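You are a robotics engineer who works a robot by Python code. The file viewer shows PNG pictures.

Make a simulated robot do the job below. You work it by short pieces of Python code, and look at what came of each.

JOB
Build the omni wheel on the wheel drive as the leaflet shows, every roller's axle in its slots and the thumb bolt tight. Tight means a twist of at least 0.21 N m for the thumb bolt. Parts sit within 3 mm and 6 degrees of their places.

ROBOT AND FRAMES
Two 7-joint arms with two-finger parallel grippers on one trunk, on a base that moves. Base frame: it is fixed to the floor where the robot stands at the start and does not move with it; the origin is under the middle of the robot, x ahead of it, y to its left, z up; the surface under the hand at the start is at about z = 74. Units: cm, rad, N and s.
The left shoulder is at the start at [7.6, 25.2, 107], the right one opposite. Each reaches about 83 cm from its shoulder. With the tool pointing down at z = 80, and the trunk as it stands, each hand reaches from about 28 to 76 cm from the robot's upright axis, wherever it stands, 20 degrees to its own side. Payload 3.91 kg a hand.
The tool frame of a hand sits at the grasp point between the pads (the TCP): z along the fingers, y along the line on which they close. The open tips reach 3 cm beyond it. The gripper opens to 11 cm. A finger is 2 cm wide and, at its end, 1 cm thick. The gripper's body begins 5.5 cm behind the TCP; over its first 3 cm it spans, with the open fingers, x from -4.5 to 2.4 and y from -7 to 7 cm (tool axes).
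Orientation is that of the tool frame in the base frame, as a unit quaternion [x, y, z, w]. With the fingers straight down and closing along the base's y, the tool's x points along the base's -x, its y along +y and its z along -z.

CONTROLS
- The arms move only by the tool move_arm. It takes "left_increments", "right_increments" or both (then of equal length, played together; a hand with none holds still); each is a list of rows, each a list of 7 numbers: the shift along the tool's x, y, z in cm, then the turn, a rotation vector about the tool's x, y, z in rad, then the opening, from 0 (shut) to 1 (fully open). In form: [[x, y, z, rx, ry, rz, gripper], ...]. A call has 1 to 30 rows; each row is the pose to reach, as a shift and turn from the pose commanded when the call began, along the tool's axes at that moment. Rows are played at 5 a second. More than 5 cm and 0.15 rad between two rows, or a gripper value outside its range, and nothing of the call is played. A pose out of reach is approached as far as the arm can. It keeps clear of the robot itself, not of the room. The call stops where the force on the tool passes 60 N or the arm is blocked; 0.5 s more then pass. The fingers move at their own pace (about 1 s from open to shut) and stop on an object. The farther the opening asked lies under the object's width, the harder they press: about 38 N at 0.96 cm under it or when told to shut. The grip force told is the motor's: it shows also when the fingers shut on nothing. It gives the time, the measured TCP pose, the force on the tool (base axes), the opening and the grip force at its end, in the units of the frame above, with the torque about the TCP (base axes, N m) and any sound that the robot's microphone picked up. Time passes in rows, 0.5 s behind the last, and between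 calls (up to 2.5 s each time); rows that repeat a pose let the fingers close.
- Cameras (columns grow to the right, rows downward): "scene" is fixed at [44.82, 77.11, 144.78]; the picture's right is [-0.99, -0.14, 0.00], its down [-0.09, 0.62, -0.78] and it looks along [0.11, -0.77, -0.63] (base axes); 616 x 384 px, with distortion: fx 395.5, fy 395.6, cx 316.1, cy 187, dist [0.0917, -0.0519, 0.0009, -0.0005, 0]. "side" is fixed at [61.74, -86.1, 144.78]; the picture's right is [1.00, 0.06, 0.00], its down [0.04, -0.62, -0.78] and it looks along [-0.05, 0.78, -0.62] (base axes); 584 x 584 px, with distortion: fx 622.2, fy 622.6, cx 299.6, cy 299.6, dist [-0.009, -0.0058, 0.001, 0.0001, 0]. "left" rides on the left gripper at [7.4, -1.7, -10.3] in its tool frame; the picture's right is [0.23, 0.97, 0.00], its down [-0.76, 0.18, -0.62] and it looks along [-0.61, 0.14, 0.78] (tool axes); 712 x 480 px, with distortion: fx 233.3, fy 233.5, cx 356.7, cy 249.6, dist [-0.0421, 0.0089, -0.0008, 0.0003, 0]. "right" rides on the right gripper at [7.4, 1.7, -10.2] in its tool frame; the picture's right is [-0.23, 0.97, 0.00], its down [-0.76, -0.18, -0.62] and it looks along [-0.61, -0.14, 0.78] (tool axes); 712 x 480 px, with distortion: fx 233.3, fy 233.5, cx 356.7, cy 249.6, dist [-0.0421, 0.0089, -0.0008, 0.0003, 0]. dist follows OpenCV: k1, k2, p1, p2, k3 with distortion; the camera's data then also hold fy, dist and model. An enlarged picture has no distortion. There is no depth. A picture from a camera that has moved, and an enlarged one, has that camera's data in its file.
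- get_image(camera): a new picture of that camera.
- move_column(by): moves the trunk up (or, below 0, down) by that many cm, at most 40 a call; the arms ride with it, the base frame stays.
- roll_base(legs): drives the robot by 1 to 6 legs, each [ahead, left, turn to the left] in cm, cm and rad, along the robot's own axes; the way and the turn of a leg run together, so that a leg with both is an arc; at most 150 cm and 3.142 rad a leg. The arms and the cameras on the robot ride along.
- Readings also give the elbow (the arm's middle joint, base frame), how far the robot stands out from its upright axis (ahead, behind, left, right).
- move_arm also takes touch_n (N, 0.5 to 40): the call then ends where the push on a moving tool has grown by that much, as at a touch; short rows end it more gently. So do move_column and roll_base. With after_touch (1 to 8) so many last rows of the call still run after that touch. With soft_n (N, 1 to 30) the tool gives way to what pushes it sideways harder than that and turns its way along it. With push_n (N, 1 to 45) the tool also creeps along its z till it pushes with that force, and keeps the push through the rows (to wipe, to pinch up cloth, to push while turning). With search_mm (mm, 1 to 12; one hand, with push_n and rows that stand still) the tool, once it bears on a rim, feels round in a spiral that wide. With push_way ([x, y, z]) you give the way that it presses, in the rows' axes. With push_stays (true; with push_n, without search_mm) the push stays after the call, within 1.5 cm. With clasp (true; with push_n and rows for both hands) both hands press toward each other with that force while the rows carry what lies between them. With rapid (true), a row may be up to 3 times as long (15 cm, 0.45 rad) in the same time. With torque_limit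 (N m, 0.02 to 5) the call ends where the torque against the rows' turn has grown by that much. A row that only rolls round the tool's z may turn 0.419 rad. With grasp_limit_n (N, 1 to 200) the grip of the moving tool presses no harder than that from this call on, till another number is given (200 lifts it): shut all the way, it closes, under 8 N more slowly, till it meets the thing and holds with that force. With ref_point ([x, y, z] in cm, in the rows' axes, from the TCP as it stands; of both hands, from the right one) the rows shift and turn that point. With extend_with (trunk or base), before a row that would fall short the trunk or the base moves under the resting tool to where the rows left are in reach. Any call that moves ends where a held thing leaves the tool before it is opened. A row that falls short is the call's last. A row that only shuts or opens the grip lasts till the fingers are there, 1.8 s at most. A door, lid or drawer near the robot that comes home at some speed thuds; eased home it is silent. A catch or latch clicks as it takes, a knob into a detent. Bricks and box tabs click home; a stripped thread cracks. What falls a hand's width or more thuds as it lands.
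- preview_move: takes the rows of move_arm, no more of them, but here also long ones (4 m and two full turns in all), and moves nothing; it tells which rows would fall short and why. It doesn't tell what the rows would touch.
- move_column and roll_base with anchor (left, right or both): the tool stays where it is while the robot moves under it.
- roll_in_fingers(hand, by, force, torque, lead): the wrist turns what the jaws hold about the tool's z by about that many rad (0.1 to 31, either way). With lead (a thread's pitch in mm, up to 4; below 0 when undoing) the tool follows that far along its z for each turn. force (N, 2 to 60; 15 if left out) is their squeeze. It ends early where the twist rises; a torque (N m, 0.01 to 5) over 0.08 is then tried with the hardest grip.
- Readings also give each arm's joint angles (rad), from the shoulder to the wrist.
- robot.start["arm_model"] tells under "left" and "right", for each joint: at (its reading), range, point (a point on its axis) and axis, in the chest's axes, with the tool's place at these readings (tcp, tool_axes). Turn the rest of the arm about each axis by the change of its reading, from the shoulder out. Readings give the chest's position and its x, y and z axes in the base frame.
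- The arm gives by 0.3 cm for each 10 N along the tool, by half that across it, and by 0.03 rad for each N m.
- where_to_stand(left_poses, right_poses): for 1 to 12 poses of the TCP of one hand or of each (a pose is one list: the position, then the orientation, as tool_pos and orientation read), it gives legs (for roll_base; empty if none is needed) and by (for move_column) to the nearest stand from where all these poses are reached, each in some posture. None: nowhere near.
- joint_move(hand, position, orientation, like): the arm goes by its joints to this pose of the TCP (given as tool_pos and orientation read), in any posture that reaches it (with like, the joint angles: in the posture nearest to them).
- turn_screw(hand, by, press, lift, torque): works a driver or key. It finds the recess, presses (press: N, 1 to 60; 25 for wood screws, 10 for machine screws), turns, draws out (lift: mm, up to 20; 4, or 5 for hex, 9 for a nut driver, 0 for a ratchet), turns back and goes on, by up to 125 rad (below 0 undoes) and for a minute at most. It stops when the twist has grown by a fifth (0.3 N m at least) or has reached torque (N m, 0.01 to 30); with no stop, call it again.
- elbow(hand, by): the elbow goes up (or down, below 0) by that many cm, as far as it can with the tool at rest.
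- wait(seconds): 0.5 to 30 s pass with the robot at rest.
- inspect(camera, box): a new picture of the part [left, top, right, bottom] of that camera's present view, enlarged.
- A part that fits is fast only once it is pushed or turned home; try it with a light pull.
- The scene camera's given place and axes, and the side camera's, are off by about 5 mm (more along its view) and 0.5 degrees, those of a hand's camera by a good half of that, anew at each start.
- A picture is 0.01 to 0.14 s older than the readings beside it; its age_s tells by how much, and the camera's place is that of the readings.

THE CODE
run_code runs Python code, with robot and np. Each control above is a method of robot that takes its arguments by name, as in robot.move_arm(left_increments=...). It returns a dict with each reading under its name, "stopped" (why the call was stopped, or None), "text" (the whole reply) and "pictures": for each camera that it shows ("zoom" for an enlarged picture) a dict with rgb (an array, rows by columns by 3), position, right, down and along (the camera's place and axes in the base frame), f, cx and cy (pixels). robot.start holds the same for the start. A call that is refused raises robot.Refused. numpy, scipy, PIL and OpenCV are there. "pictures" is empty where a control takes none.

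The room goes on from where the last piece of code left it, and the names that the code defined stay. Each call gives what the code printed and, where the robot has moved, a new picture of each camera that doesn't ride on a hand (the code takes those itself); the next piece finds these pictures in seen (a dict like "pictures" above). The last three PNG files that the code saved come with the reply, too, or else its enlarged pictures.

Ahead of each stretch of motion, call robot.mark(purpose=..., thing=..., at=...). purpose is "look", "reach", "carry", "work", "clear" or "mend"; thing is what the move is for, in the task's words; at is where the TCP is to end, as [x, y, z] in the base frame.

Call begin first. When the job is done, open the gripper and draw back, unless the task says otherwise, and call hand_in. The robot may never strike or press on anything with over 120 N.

Request:
begin()

```text
The code runs in /workdir/runs/start0.
time_s: 0.0
left_tool_pos: [32.24, 17.18, 109.62]
left_orientation: [-0.001, 1.0, -0.001, 0.001]
left_contact_force: [0.3, 0.7, -0.2]
left_torque: [0.0, -0.03, 0.0]
left_gripper_width: 11.01
left_grasp_force: 0.0
left_joint angles: [2.321, 0.684, -0.974, 2.225, -0.963, 2.011, -1.414]
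left_elbow: [34.13, 44.14, 113.87]
right_tool_pos: [40.53, -15.1, 102.09]
right_orientation: [0.0, 1.0, 0.0, 0.0]
right_contact_force: [-0.4, -0.8, 0.4]
right_torque: [0.01, 0.0, 0.01]
right_gripper_width: 11.0
right_grasp_force: 0.0
right_joint angles: [2.093, 0.616, -1.056, 2.093, -1.333, 2.011, -1.62]
right_elbow: [36.33, -42.37, 107.69]
trunk travel left (down, up): [-33.3, 18.2]
robot x, y, heading: [0.33, -0.1, 0.005]
stands out: [45.7, 31.0, 52.0, 49.8]
chest position: [5.89, -0.0, 107.96]
chest axes: [[0.8499, 0.0, -0.527], [0.0, 1.0, 0.0], [0.527, 0.0, 0.8499]]
at 0 s; pictures: scene, side
```

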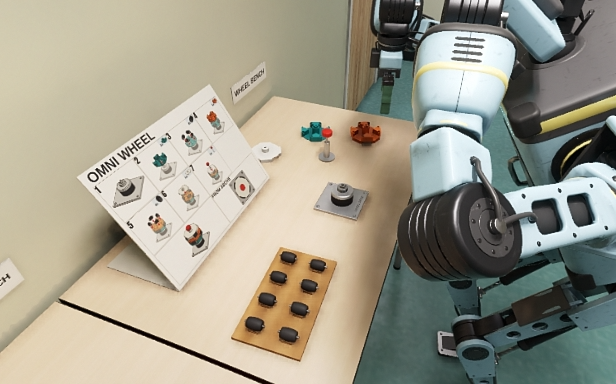

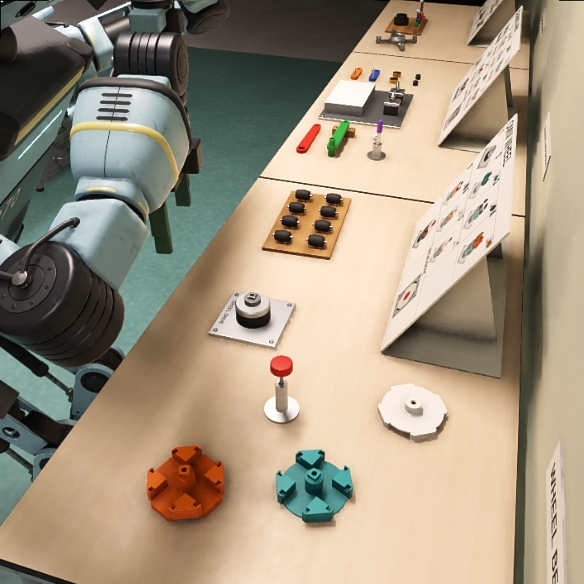

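```python
from PIL import Image
import cv2
print(robot.start.keys())
def save(p,name,scale=1):
    im=Image.fromarray(p['rgb'] if isinstance(p,dict) else p)
    if scale!=1: im=im.resize((int(im.width*scale),int(im.height*scale)),Image.LANCZOS)
    im.save(name)
r=robot.inspect(camera='scene',box=[70,80,280,295]); z=r['pictures']['zoom']; print(z['rgb'].shape,{k:v for k,v in z.items() if k!='rgb'}); save(z,'a.png')
r=robot.get_image(camera='left'); save(r['pictures']['left'],'b.png',1.5)
r=robot.get_image(camera='right'); save(r['pictures']['right'],'c.png',1.5)
print({k:v for k,v in r['pictures']['right'].items() if k!='rgb'})
print(robot.start['arm_model'])
```

```text
dict_keys(['stopped', 'text', 'time_s', 'left_tool_pos', 'left_orientation', 'left_contact_force', 'left_torque', 'left_gripper_width', 'left_grasp_force', 'left_joint angles', 'left_elbow', 'right_tool_pos', 'right_orientation', 'right_contact_force', 'right_torque', 'right_gripper_width', 'right_grasp_force', 'right_joint angles', 'right_elbow', 'trunk travel left (down, up)', 'robot x, y, heading', 'stands out', 'chest position', 'chest axes', 'pictures', 'arm_model'])
(385, 616, 3) {'position': array([ 44.82,  77.11, 144.78]), 'right': array([-0.99  , -0.1414,  0.    ]), 'down': array([-0.0887,  0.6209, -0.7789]), 'along': array([ 0.1101, -0.771 , -0.6272]), 'f': 713.6, 'cx': 556.2, 'cy': 191.7, 'age_s': 0.025}
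{'position': array([ 33.3 , -13.26, 112.41]), 'right': array([ 0.2276,  0.9738, -0.001 ]), 'down': array([ 0.7614, -0.1774,  0.6236]), 'along': array([ 0.6071, -0.1427, -0.7817]), 'f': 233.3, 'cx': 356.7, 'cy': 249.6, 'fy': 233.5, 'dist': array([-0.0421,  0.0089, -0.0008,  0.0003,  0.    ]), 'model': 'radial', 'age_s': 0.02}
{'left': {'at': [2.32076, 0.68469, -0.97459, 2.22495, -0.96342, 2.00992, -1.41407], 'range': [[-1.15192, 2.96706], [-0.40143, 2.56563], [-2.56563, 2.56563], [0.03491, 2.51327], [-2.86234, 2.86234], [-2.00713, 2.00713], [-3.00197, 3.00197]], 'point': [[2.0, 18.2, 0.0], [2.0, 25.2, 0.0], [7.66, 31.51, 5.27], [20.86, 44.33, 19.87], [18.82, 35.88, 25.36], [11.62, 17.21, 31.37], [14.52, 17.21, 26.7]], 'axis': [[0.0, -1.0, 0.0], [-0.6816, 0.0, 0.7317], [-0.5668, -0.6325, -0.528], [0.8239, -0.4349, -0.3634], [0.3447, 0.8935, -0.2878], [0.8396, -0.1564, 0.5202], [-0.5265, 0.0012, 0.8502]], 'slides': [False, False, False, False, False, False, False], 'tcp': [21.63, 17.19, 15.22], 'tool_axes': [[-0.8502, 0.0002, -0.5265], [0.0008, 1.0, -0.0009], [0.5265, -0.0012, -0.8502]]}, 'right': {'at': [2.09317, 0.61645, -1.0568, 2.09213, -1.33308, 2.00992, -1.61967], 'range': [[-1.15192, 2.96706], [-0.40143, 2.56563], [-2.56563, 2.56563], [0.03491, 2.51327], [-2.86234, 2.86234], [-2.00713, 2.00713], [-3.00197, 3.00197]], 'point': [[2.0, -18.2, 0.0], [2.0, -25.2, 0.0], [9.06, -30.97, 4.06], [26.11, -42.31, 15.58], [26.4, -33.86, 21.43], [22.5, -14.98, 29.46], [25.4, -14.98, 24.79]], 'axis': [[0.0, -1.0, 0.0], [0.4989, 0.0, -0.8667], [0.7072, -0.5781, 0.4071], [-0.6808, -0.4012, 0.6129], [-0.1866, 0.9041, 0.3845], [-0.8487, 0.0488, -0.5266], [0.5272, -0.0001, -0.8497]], 'slides': [False, False, False, False, False, False, False], 'tcp': [32.52, -14.98, 13.32], 'tool_axes':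 [[-0.8497, -0.0001, -0.5272], [0.0, 1.0, -0.0001], [0.5272, -0.0001, -0.8497]]}}
at 0 s; pictures: a.png, b.png, c.png
```

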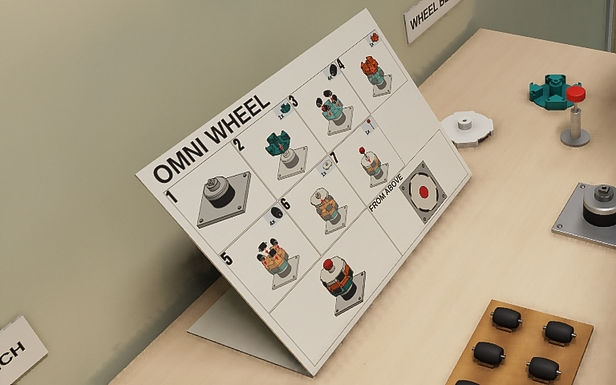

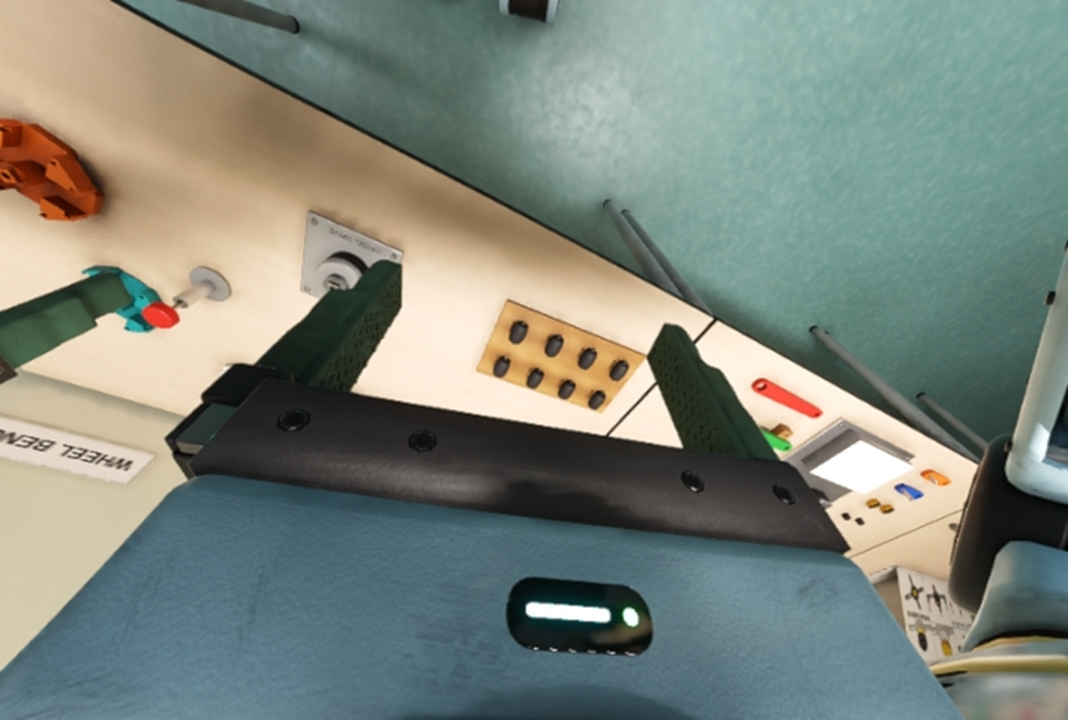

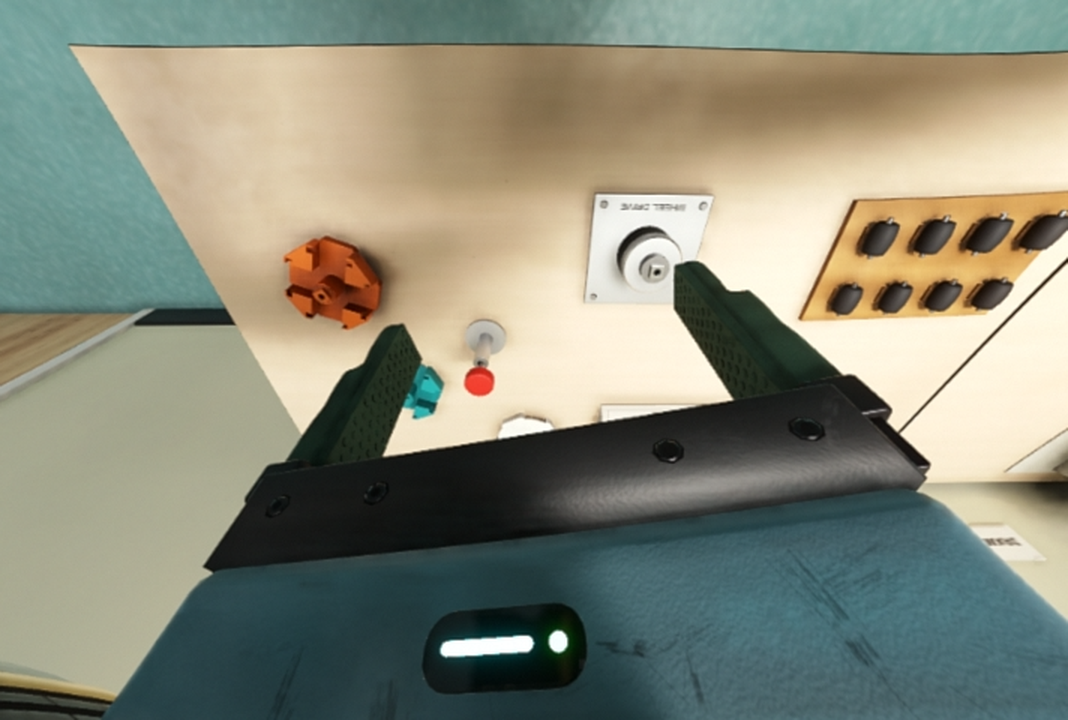

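```python
def proj(p,P):
    P=np.atleast_2d(np.array(P,float)); d=P-p['position']
    x=d@p['right']/(d@p['along']); y=d@p['down']/(d@p['along'])
    if 'dist' in p:
        k1,k2,p1,p2,k3=p['dist']; r2=x*x+y*y; s=1+k1*r2+k2*r2**2+k3*r2**3
        x,y=x*s+2*p1*x*y+p2*(r2+2*x*x), y*s+p1*(r2+2*y*y)+2*p2*x*y
    return np.stack([p['cx']+p['f']*x,p['cy']+p.get('fy',p['f'])*y],1)
def ray(p,u,v):
    if 'dist' in p:
        K=np.array([[p['f'],0,p['cx']],[0,p.get('fy',p['f']),p['cy']],[0,0,1]])
        x,y=cv2.undistortPoints(np.array([[[u,v]]],float),K,np.array(p['dist'],float))[0,0]
    else: x,y=(u-p['cx'])/p['f'],(v-p['cy'])/p['f']
    d=np.array(p['along'])+x*np.array(p['right'])+y*np.array(p['down']); return d/np.linalg.norm(d)
def hit(p,u,v,z):
    d=ray(p,u,v); return p['position']+d*(z-p['position'][2])/d[2]
def tri(obs):
    A=np.zeros((3,3));b=np.zeros(3)
    for p,u,v in obs:
        d=ray(p,u,v);M=np.eye(3)-np.outer(d,d);A+=M;b+=M@p['position']
    X=np.linalg.solve(A,b)
    return X,[float(np.linalg.norm(np.cross(X-p['position'],ray(p,u,v)))) for p,u,v in obs]
def zoom(cam,box): return robot.inspect(camera=cam,box=[int(b) for b in box])['pictures']['zoom']
np.set_printoptions(precision=2,suppress=True)
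S0=robot.start['pictures']
sc=S0['scene']; sd=S0['side']
z0=z
corn=np.array([[135,175],[366,9],[472,173],[313,377]],float)
# rectify in normalised coordinates
n=(corn-[z0['cx'],z0['cy']])/z0['f']
W,H=1800,1260
Hm=cv2.getPerspectiveTransform(np.float32([[0,0],[W,0],[W,H],[0,H]]),np.float32(n))
acc=np.zeros((H,W,3));wt=np.zeros((H,W))
for x0 in (70,125,180):
  for y0 in (80,130,180,230):
    q=zoom('scene',[x0,y0,x0+102,y0+64])
    K=np.array([[q['f'],0,q['cx']],[0,q['f'],q['cy']],[0,0,1]])
    M=K@Hm
    w=cv2.warpPerspective(q['rgb'].astype(np.float32),M,(W,H),flags=cv2.WARP_INVERSE_MAP|cv2.INTER_CUBIC)
    m=np.zeros(q['rgb'].shape[:2],np.float32);m[3:-3,3:-3]=1
    m=cv2.warpPerspective(m,M,(W,H),flags=cv2.WARP_INVERSE_MAP|cv2.INTER_NEAREST)
    acc+=w*m[...,None];wt+=m
leaf=(acc/np.maximum(wt,1)[...,None]).clip(0,255).astype(np.uint8)
save(leaf,'a.png')
```

```text
at 0 s; pictures: a.png
```

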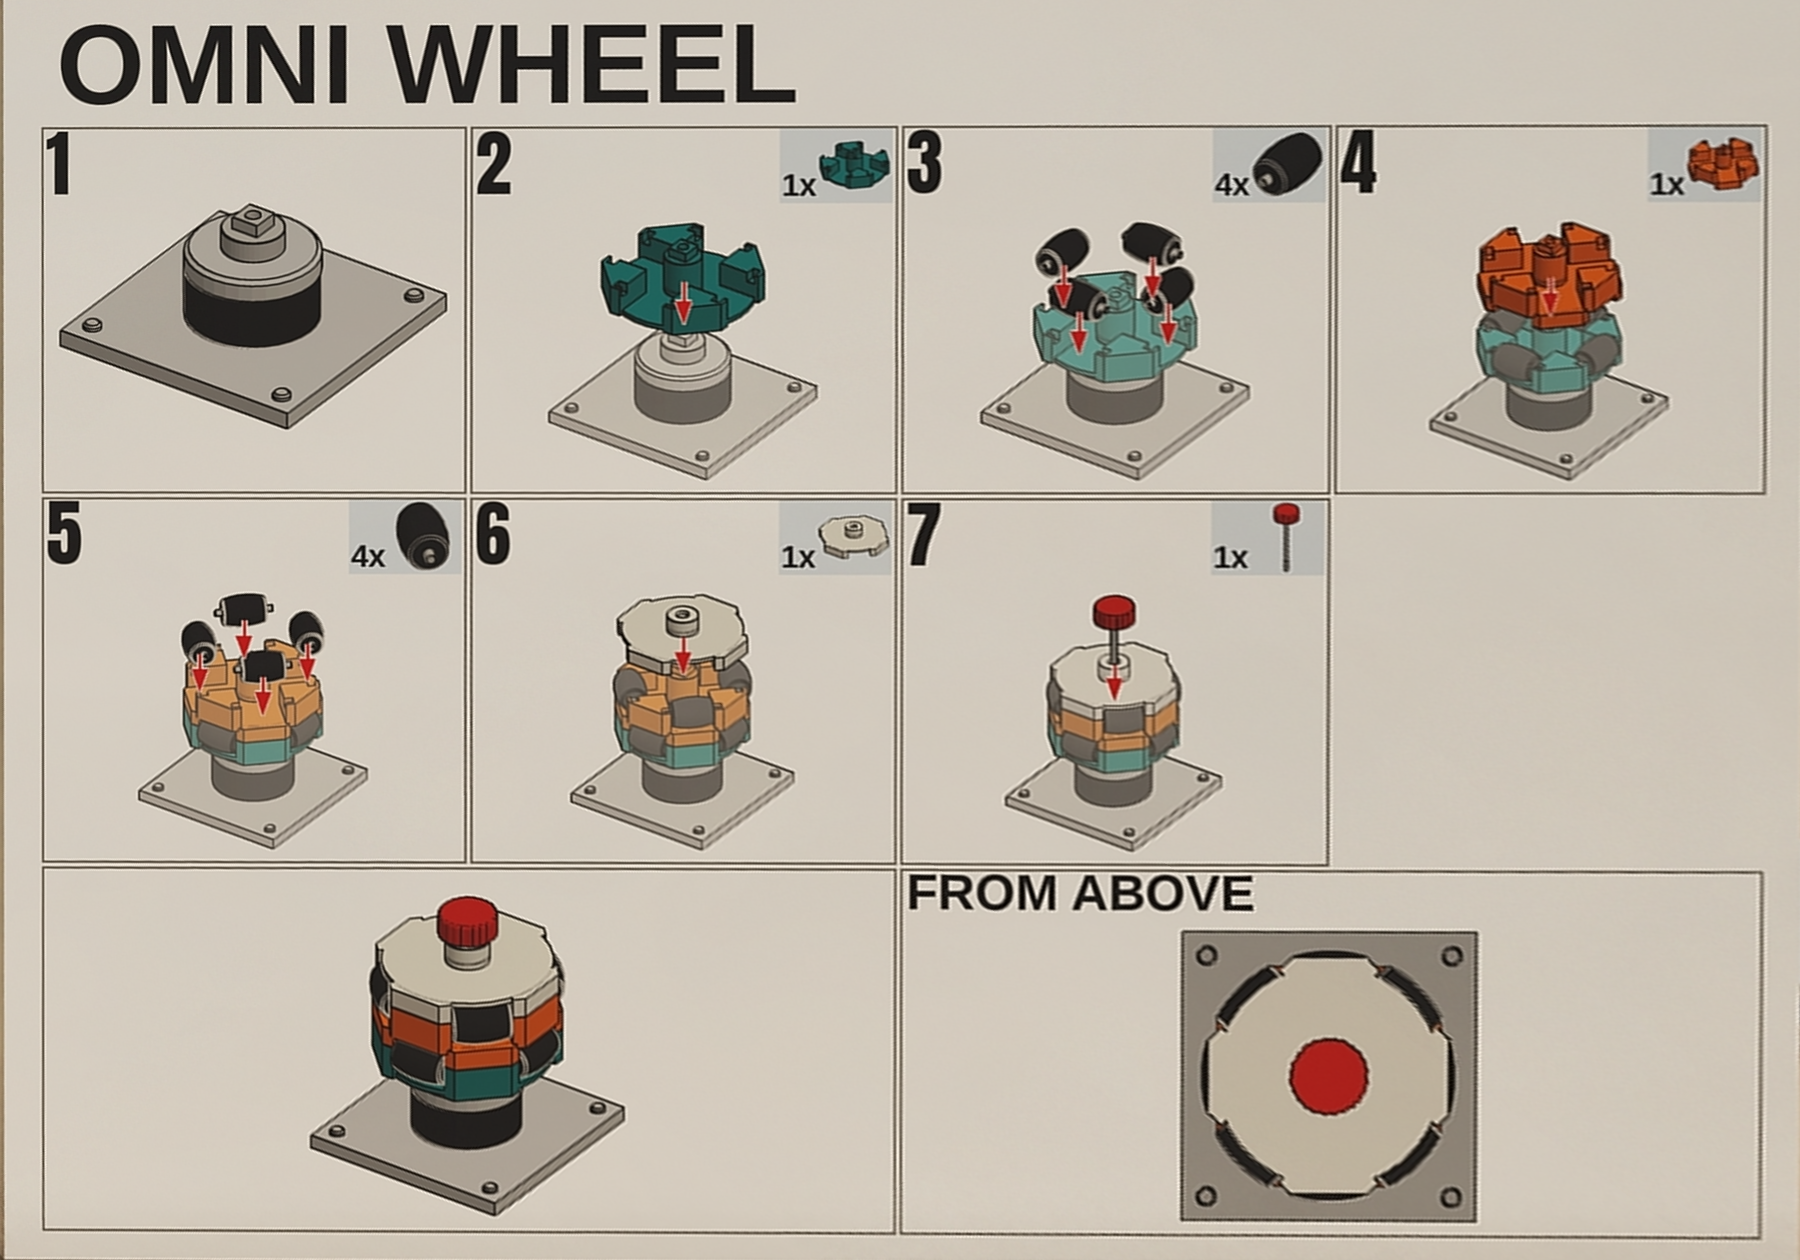

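```python
Z={}
Z['s_or']=zoom('side',[137,435,234,532]);Z['s_te']=zoom('side',[266,437,363,534])
Z['s_wh']=zoom('side',[364,362,461,459]);Z['s_dr']=zoom('side',[204,268,301,365])
Z['s_bo']=zoom('side',[234,340,331,437]);Z['s_ro']=zoom('side',[258,175,355,272])
def cat(l,s=1.5): 
    return np.concatenate([cv2.resize(Z[k]['rgb'],None,fx=s,fy=s,interpolation=cv2.INTER_CUBIC) for k in l],1)
print(Z['s_or']['rgb'].shape)
save(cat(['s_or','s_te']),'a.png');save(cat(['s_wh','s_dr']),'b.png');save(cat(['s_bo','s_ro']),'c.png')
```

```text
(584, 584, 3)
at 0 s; pictures: a.png, b.png, c.png
```

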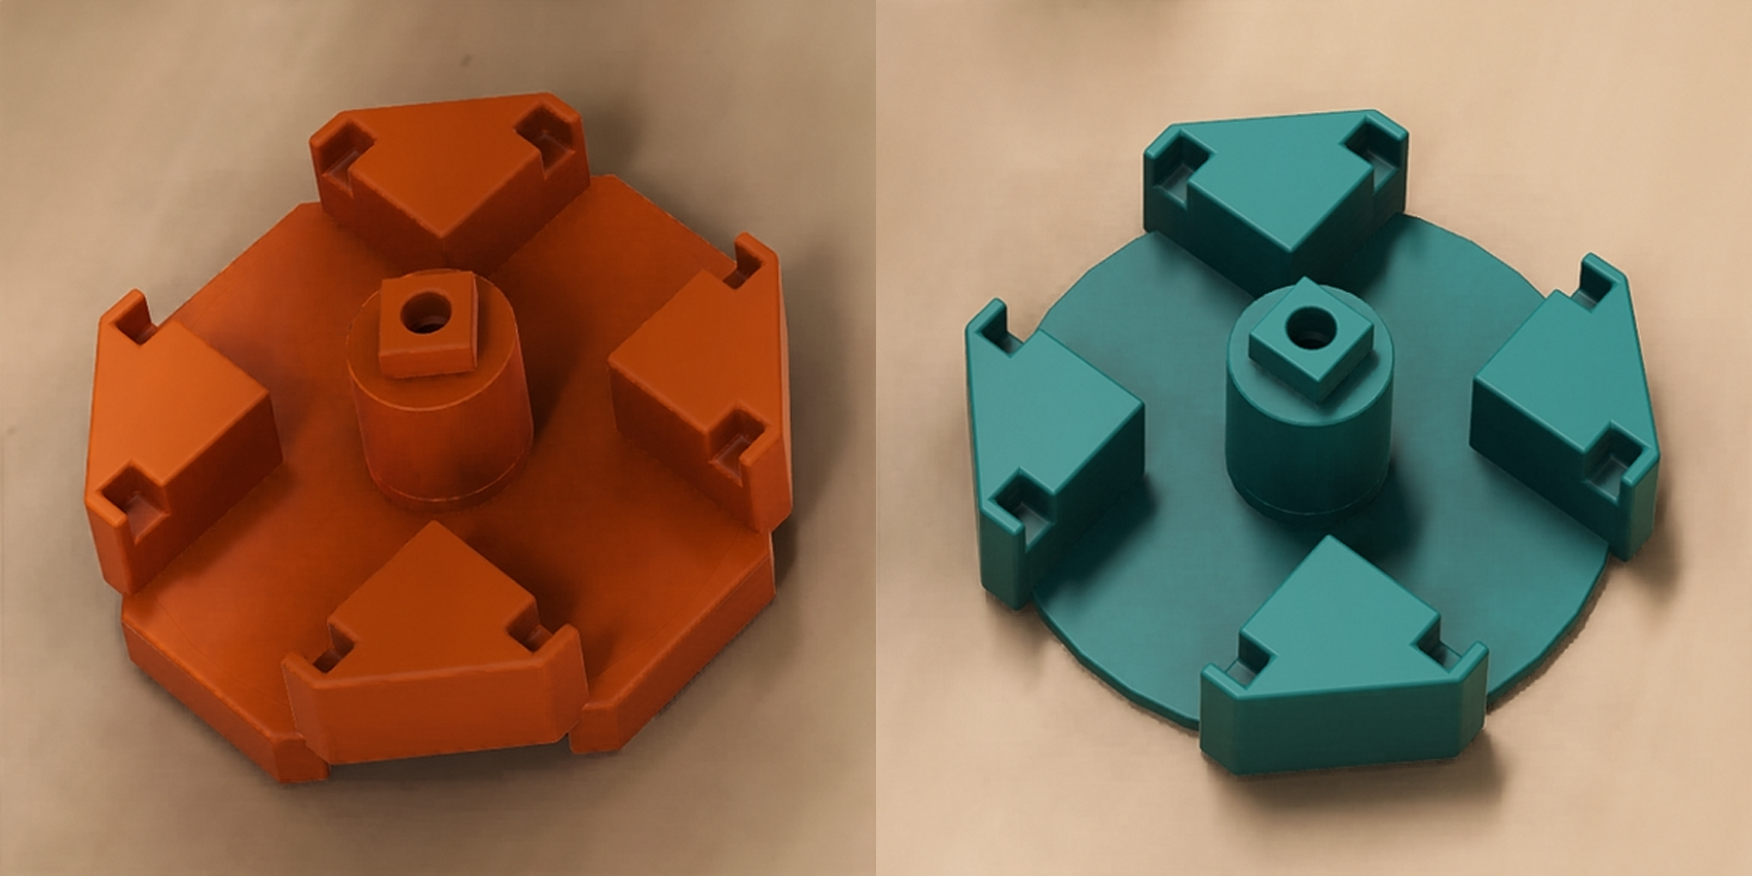

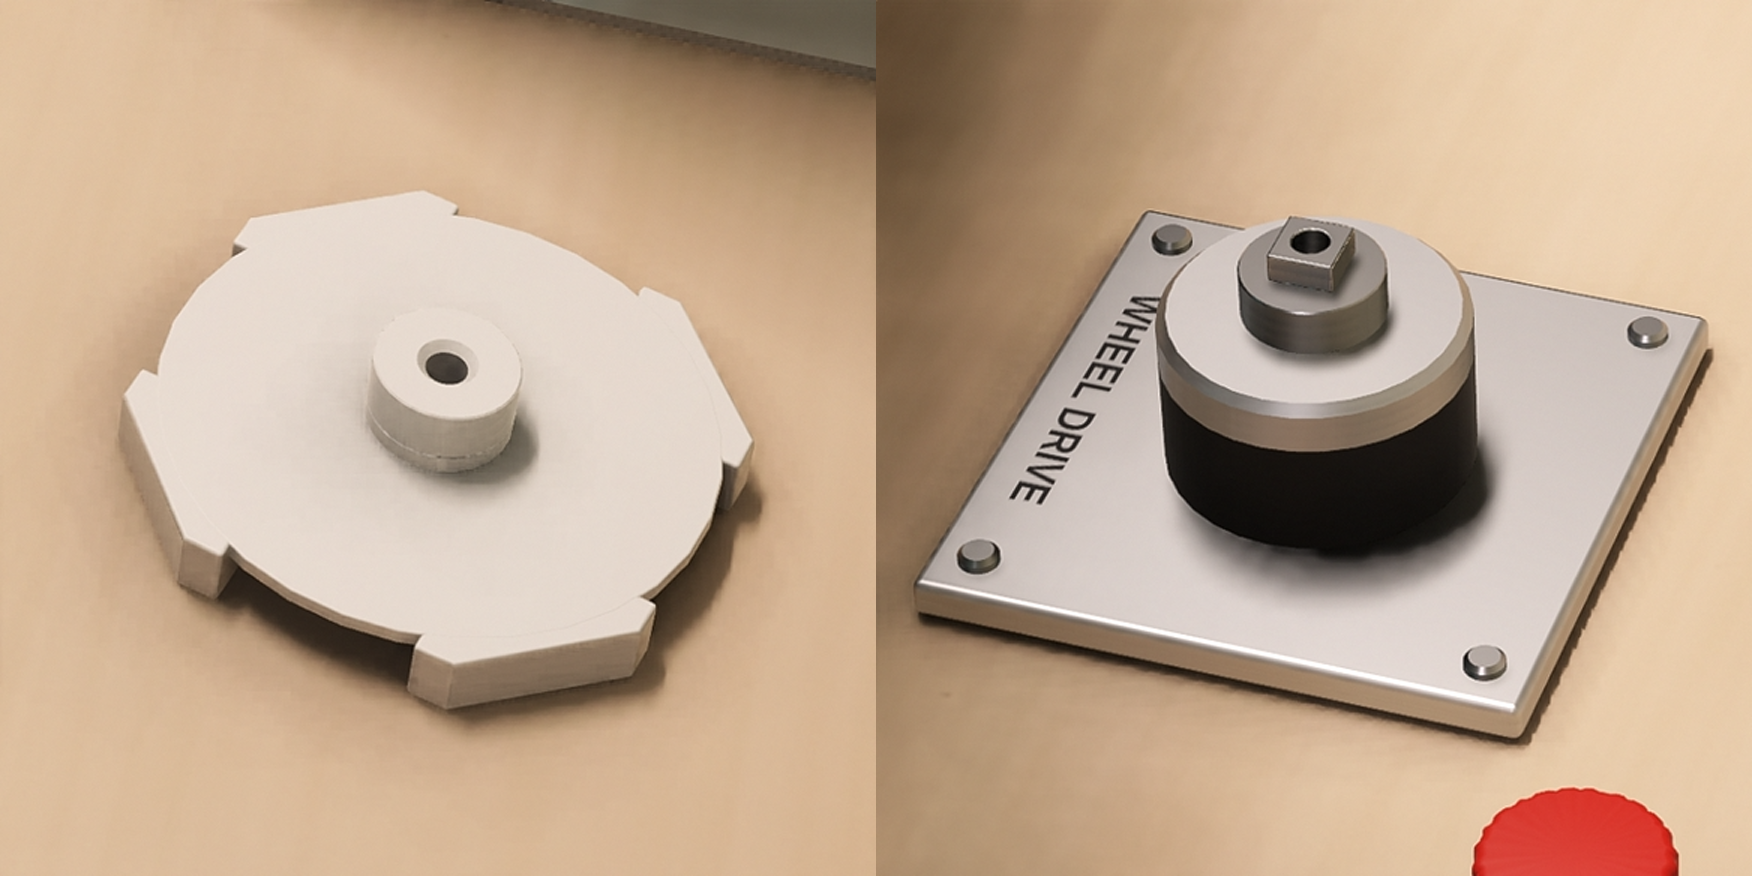

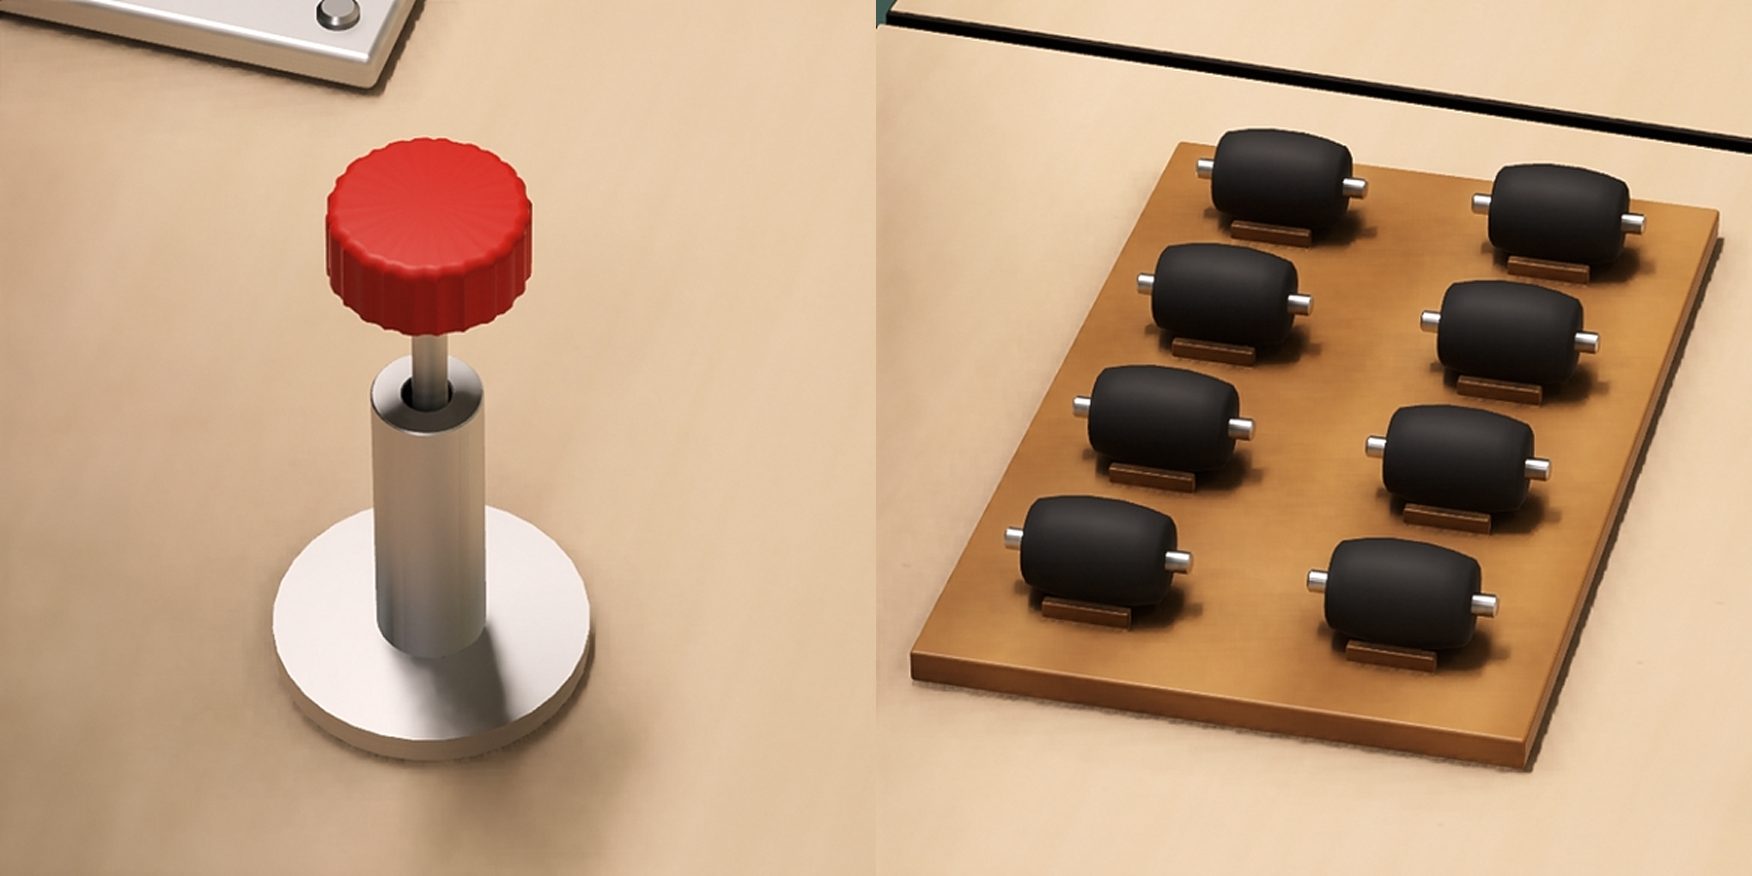

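```python
Z['c_te']=zoom('scene',[290,105,392,169]);Z['c_wh']=zoom('scene',[235,115,337,179])
Z['c_dr']=zoom('scene',[290,168,392,232]);Z['c_r1']=zoom('scene',[245,243,347,307]);Z['c_r2']=zoom('scene',[225,290,327,354])
def vcat(*l): return np.concatenate(l,0)
save(cat(['c_te','c_wh'],1.5),'a.png');save(cat(['c_dr'],2),'b.png');save(cat(['c_r1','c_r2']),'c.png')
```

```text
at 0 s; pictures: a.png, b.png, c.png
```

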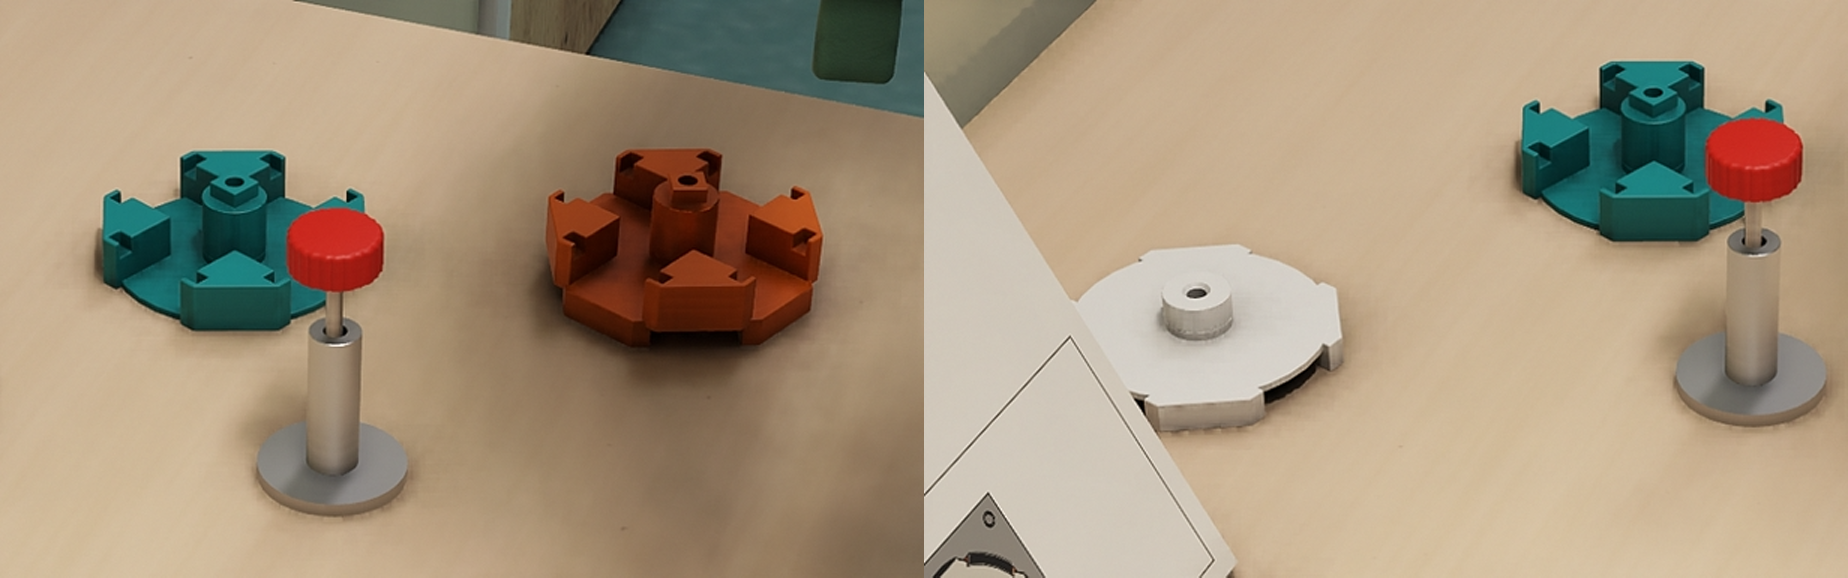

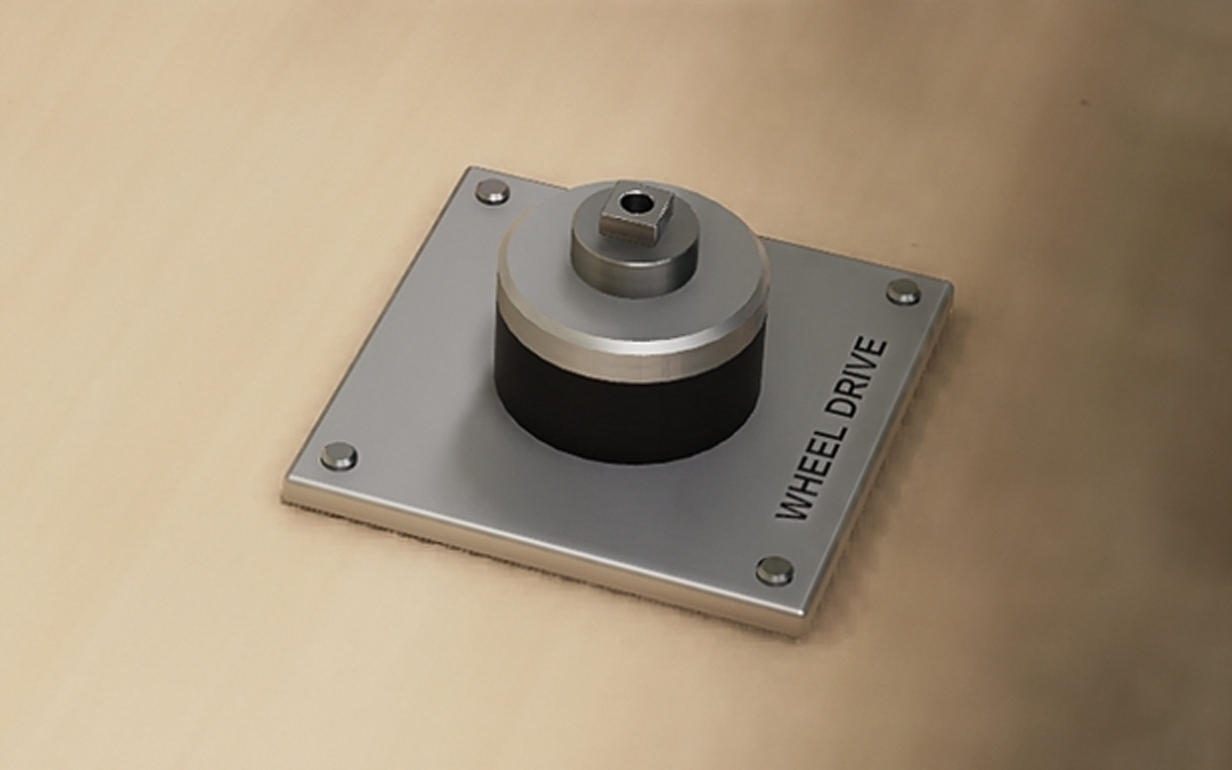

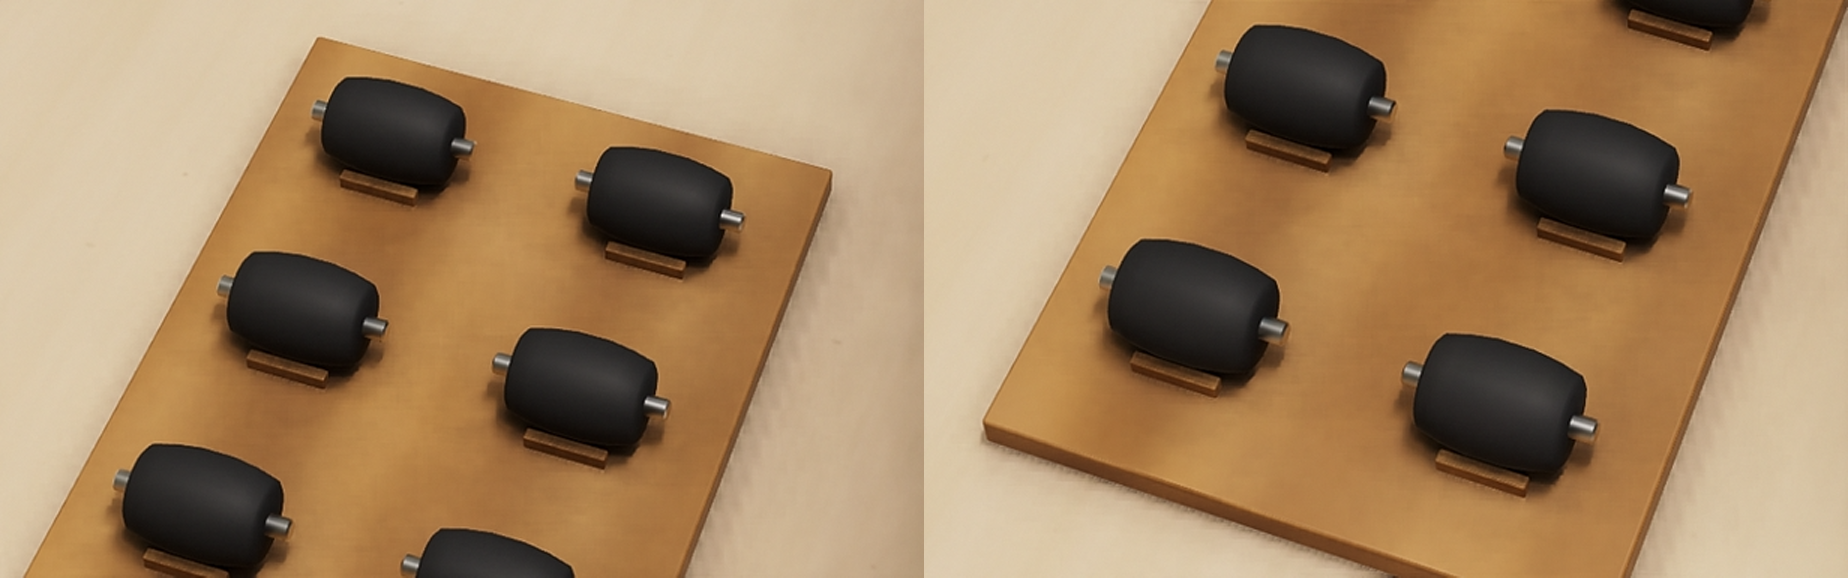

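```python
Z['r_dr']=zoom('right',[372,122,496,206]);Z['r_or']=zoom('right',[162,148,280,228]);Z['r_bo']=zoom('right',[250,205,368,285]);Z['r_ro']=zoom('right',[528,110,712,234])
Z['l_ro']=zoom('left',[312,196,436,280]);Z['l_dr']=zoom('left',[175,130,293,210])
save(cat(['r_dr','r_or'],1.25),'a.png');save(cat(['r_bo','r_ro'],1.25),'b.png');save(cat(['l_ro','l_dr'],1.25),'c.png')
for k in Z: print(k,Z[k]['rgb'].shape,Z[k]['f'],Z[k]['cx'],Z[k]['cy'],Z[k]['along'])
```

```text
s_or (584, 584, 3) 3738.9 978.3 -812.9 [-0.05  0.78 -0.62]
s_te (584, 584, 3) 3742.1 202.3 -825.6 [-0.05  0.78 -0.62]
s_wh (584, 584, 3) 3742.1 -387.5 -374.7 [-0.05  0.78 -0.62]
s_dr (584, 584, 3) 3745.2 575.4 190.5 [-0.05  0.78 -0.62]
s_bo (584, 584, 3) 3745.2 395.1 -242.8 [-0.05  0.78 -0.62]
s_ro (584, 584, 3) 3742.1 250.3 749.7 [-0.05  0.78 -0.62]
c_te (385, 616, 3) 2387.7 158.2 493.2 [ 0.11 -0.77 -0.63]
c_wh (385, 616, 3) 2384.8 488.5 432.9 [ 0.11 -0.77 -0.63]
c_dr (385, 616, 3) 2381.7 158.6 114.2 [ 0.11 -0.77 -0.63]
c_r1 (385, 616, 3) 2398.5 428.9 -337.0 [ 0.11 -0.77 -0.63]
c_r2 (385, 616, 3) 2411.9 549.6 -619.5 [ 0.11 -0.77 -0.63]
r_dr (481, 712, 3) 1293.1 -81.6 723.0 [ 0.61 -0.14 -0.78]
r_or (481, 712, 3) 1339.1 1154.7 603.0 [ 0.61 -0.14 -0.78]
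r_bo (481, 712, 3) 1390.2 643.3 267.9 [ 0.61 -0.14 -0.78]
r_ro (481, 712, 3) 837.3 -627.6 530.4 [ 0.61 -0.14 -0.78]
l_ro (481, 712, 3) 1329.4 256.6 306.8 [ 0.61  0.14 -0.78]
l_dr (481, 712, 3) 1343.8 1080.3 709.6 [ 0.61  0.14 -0.78]
at 0 s; pictures: a.png, b.png, c.png
```

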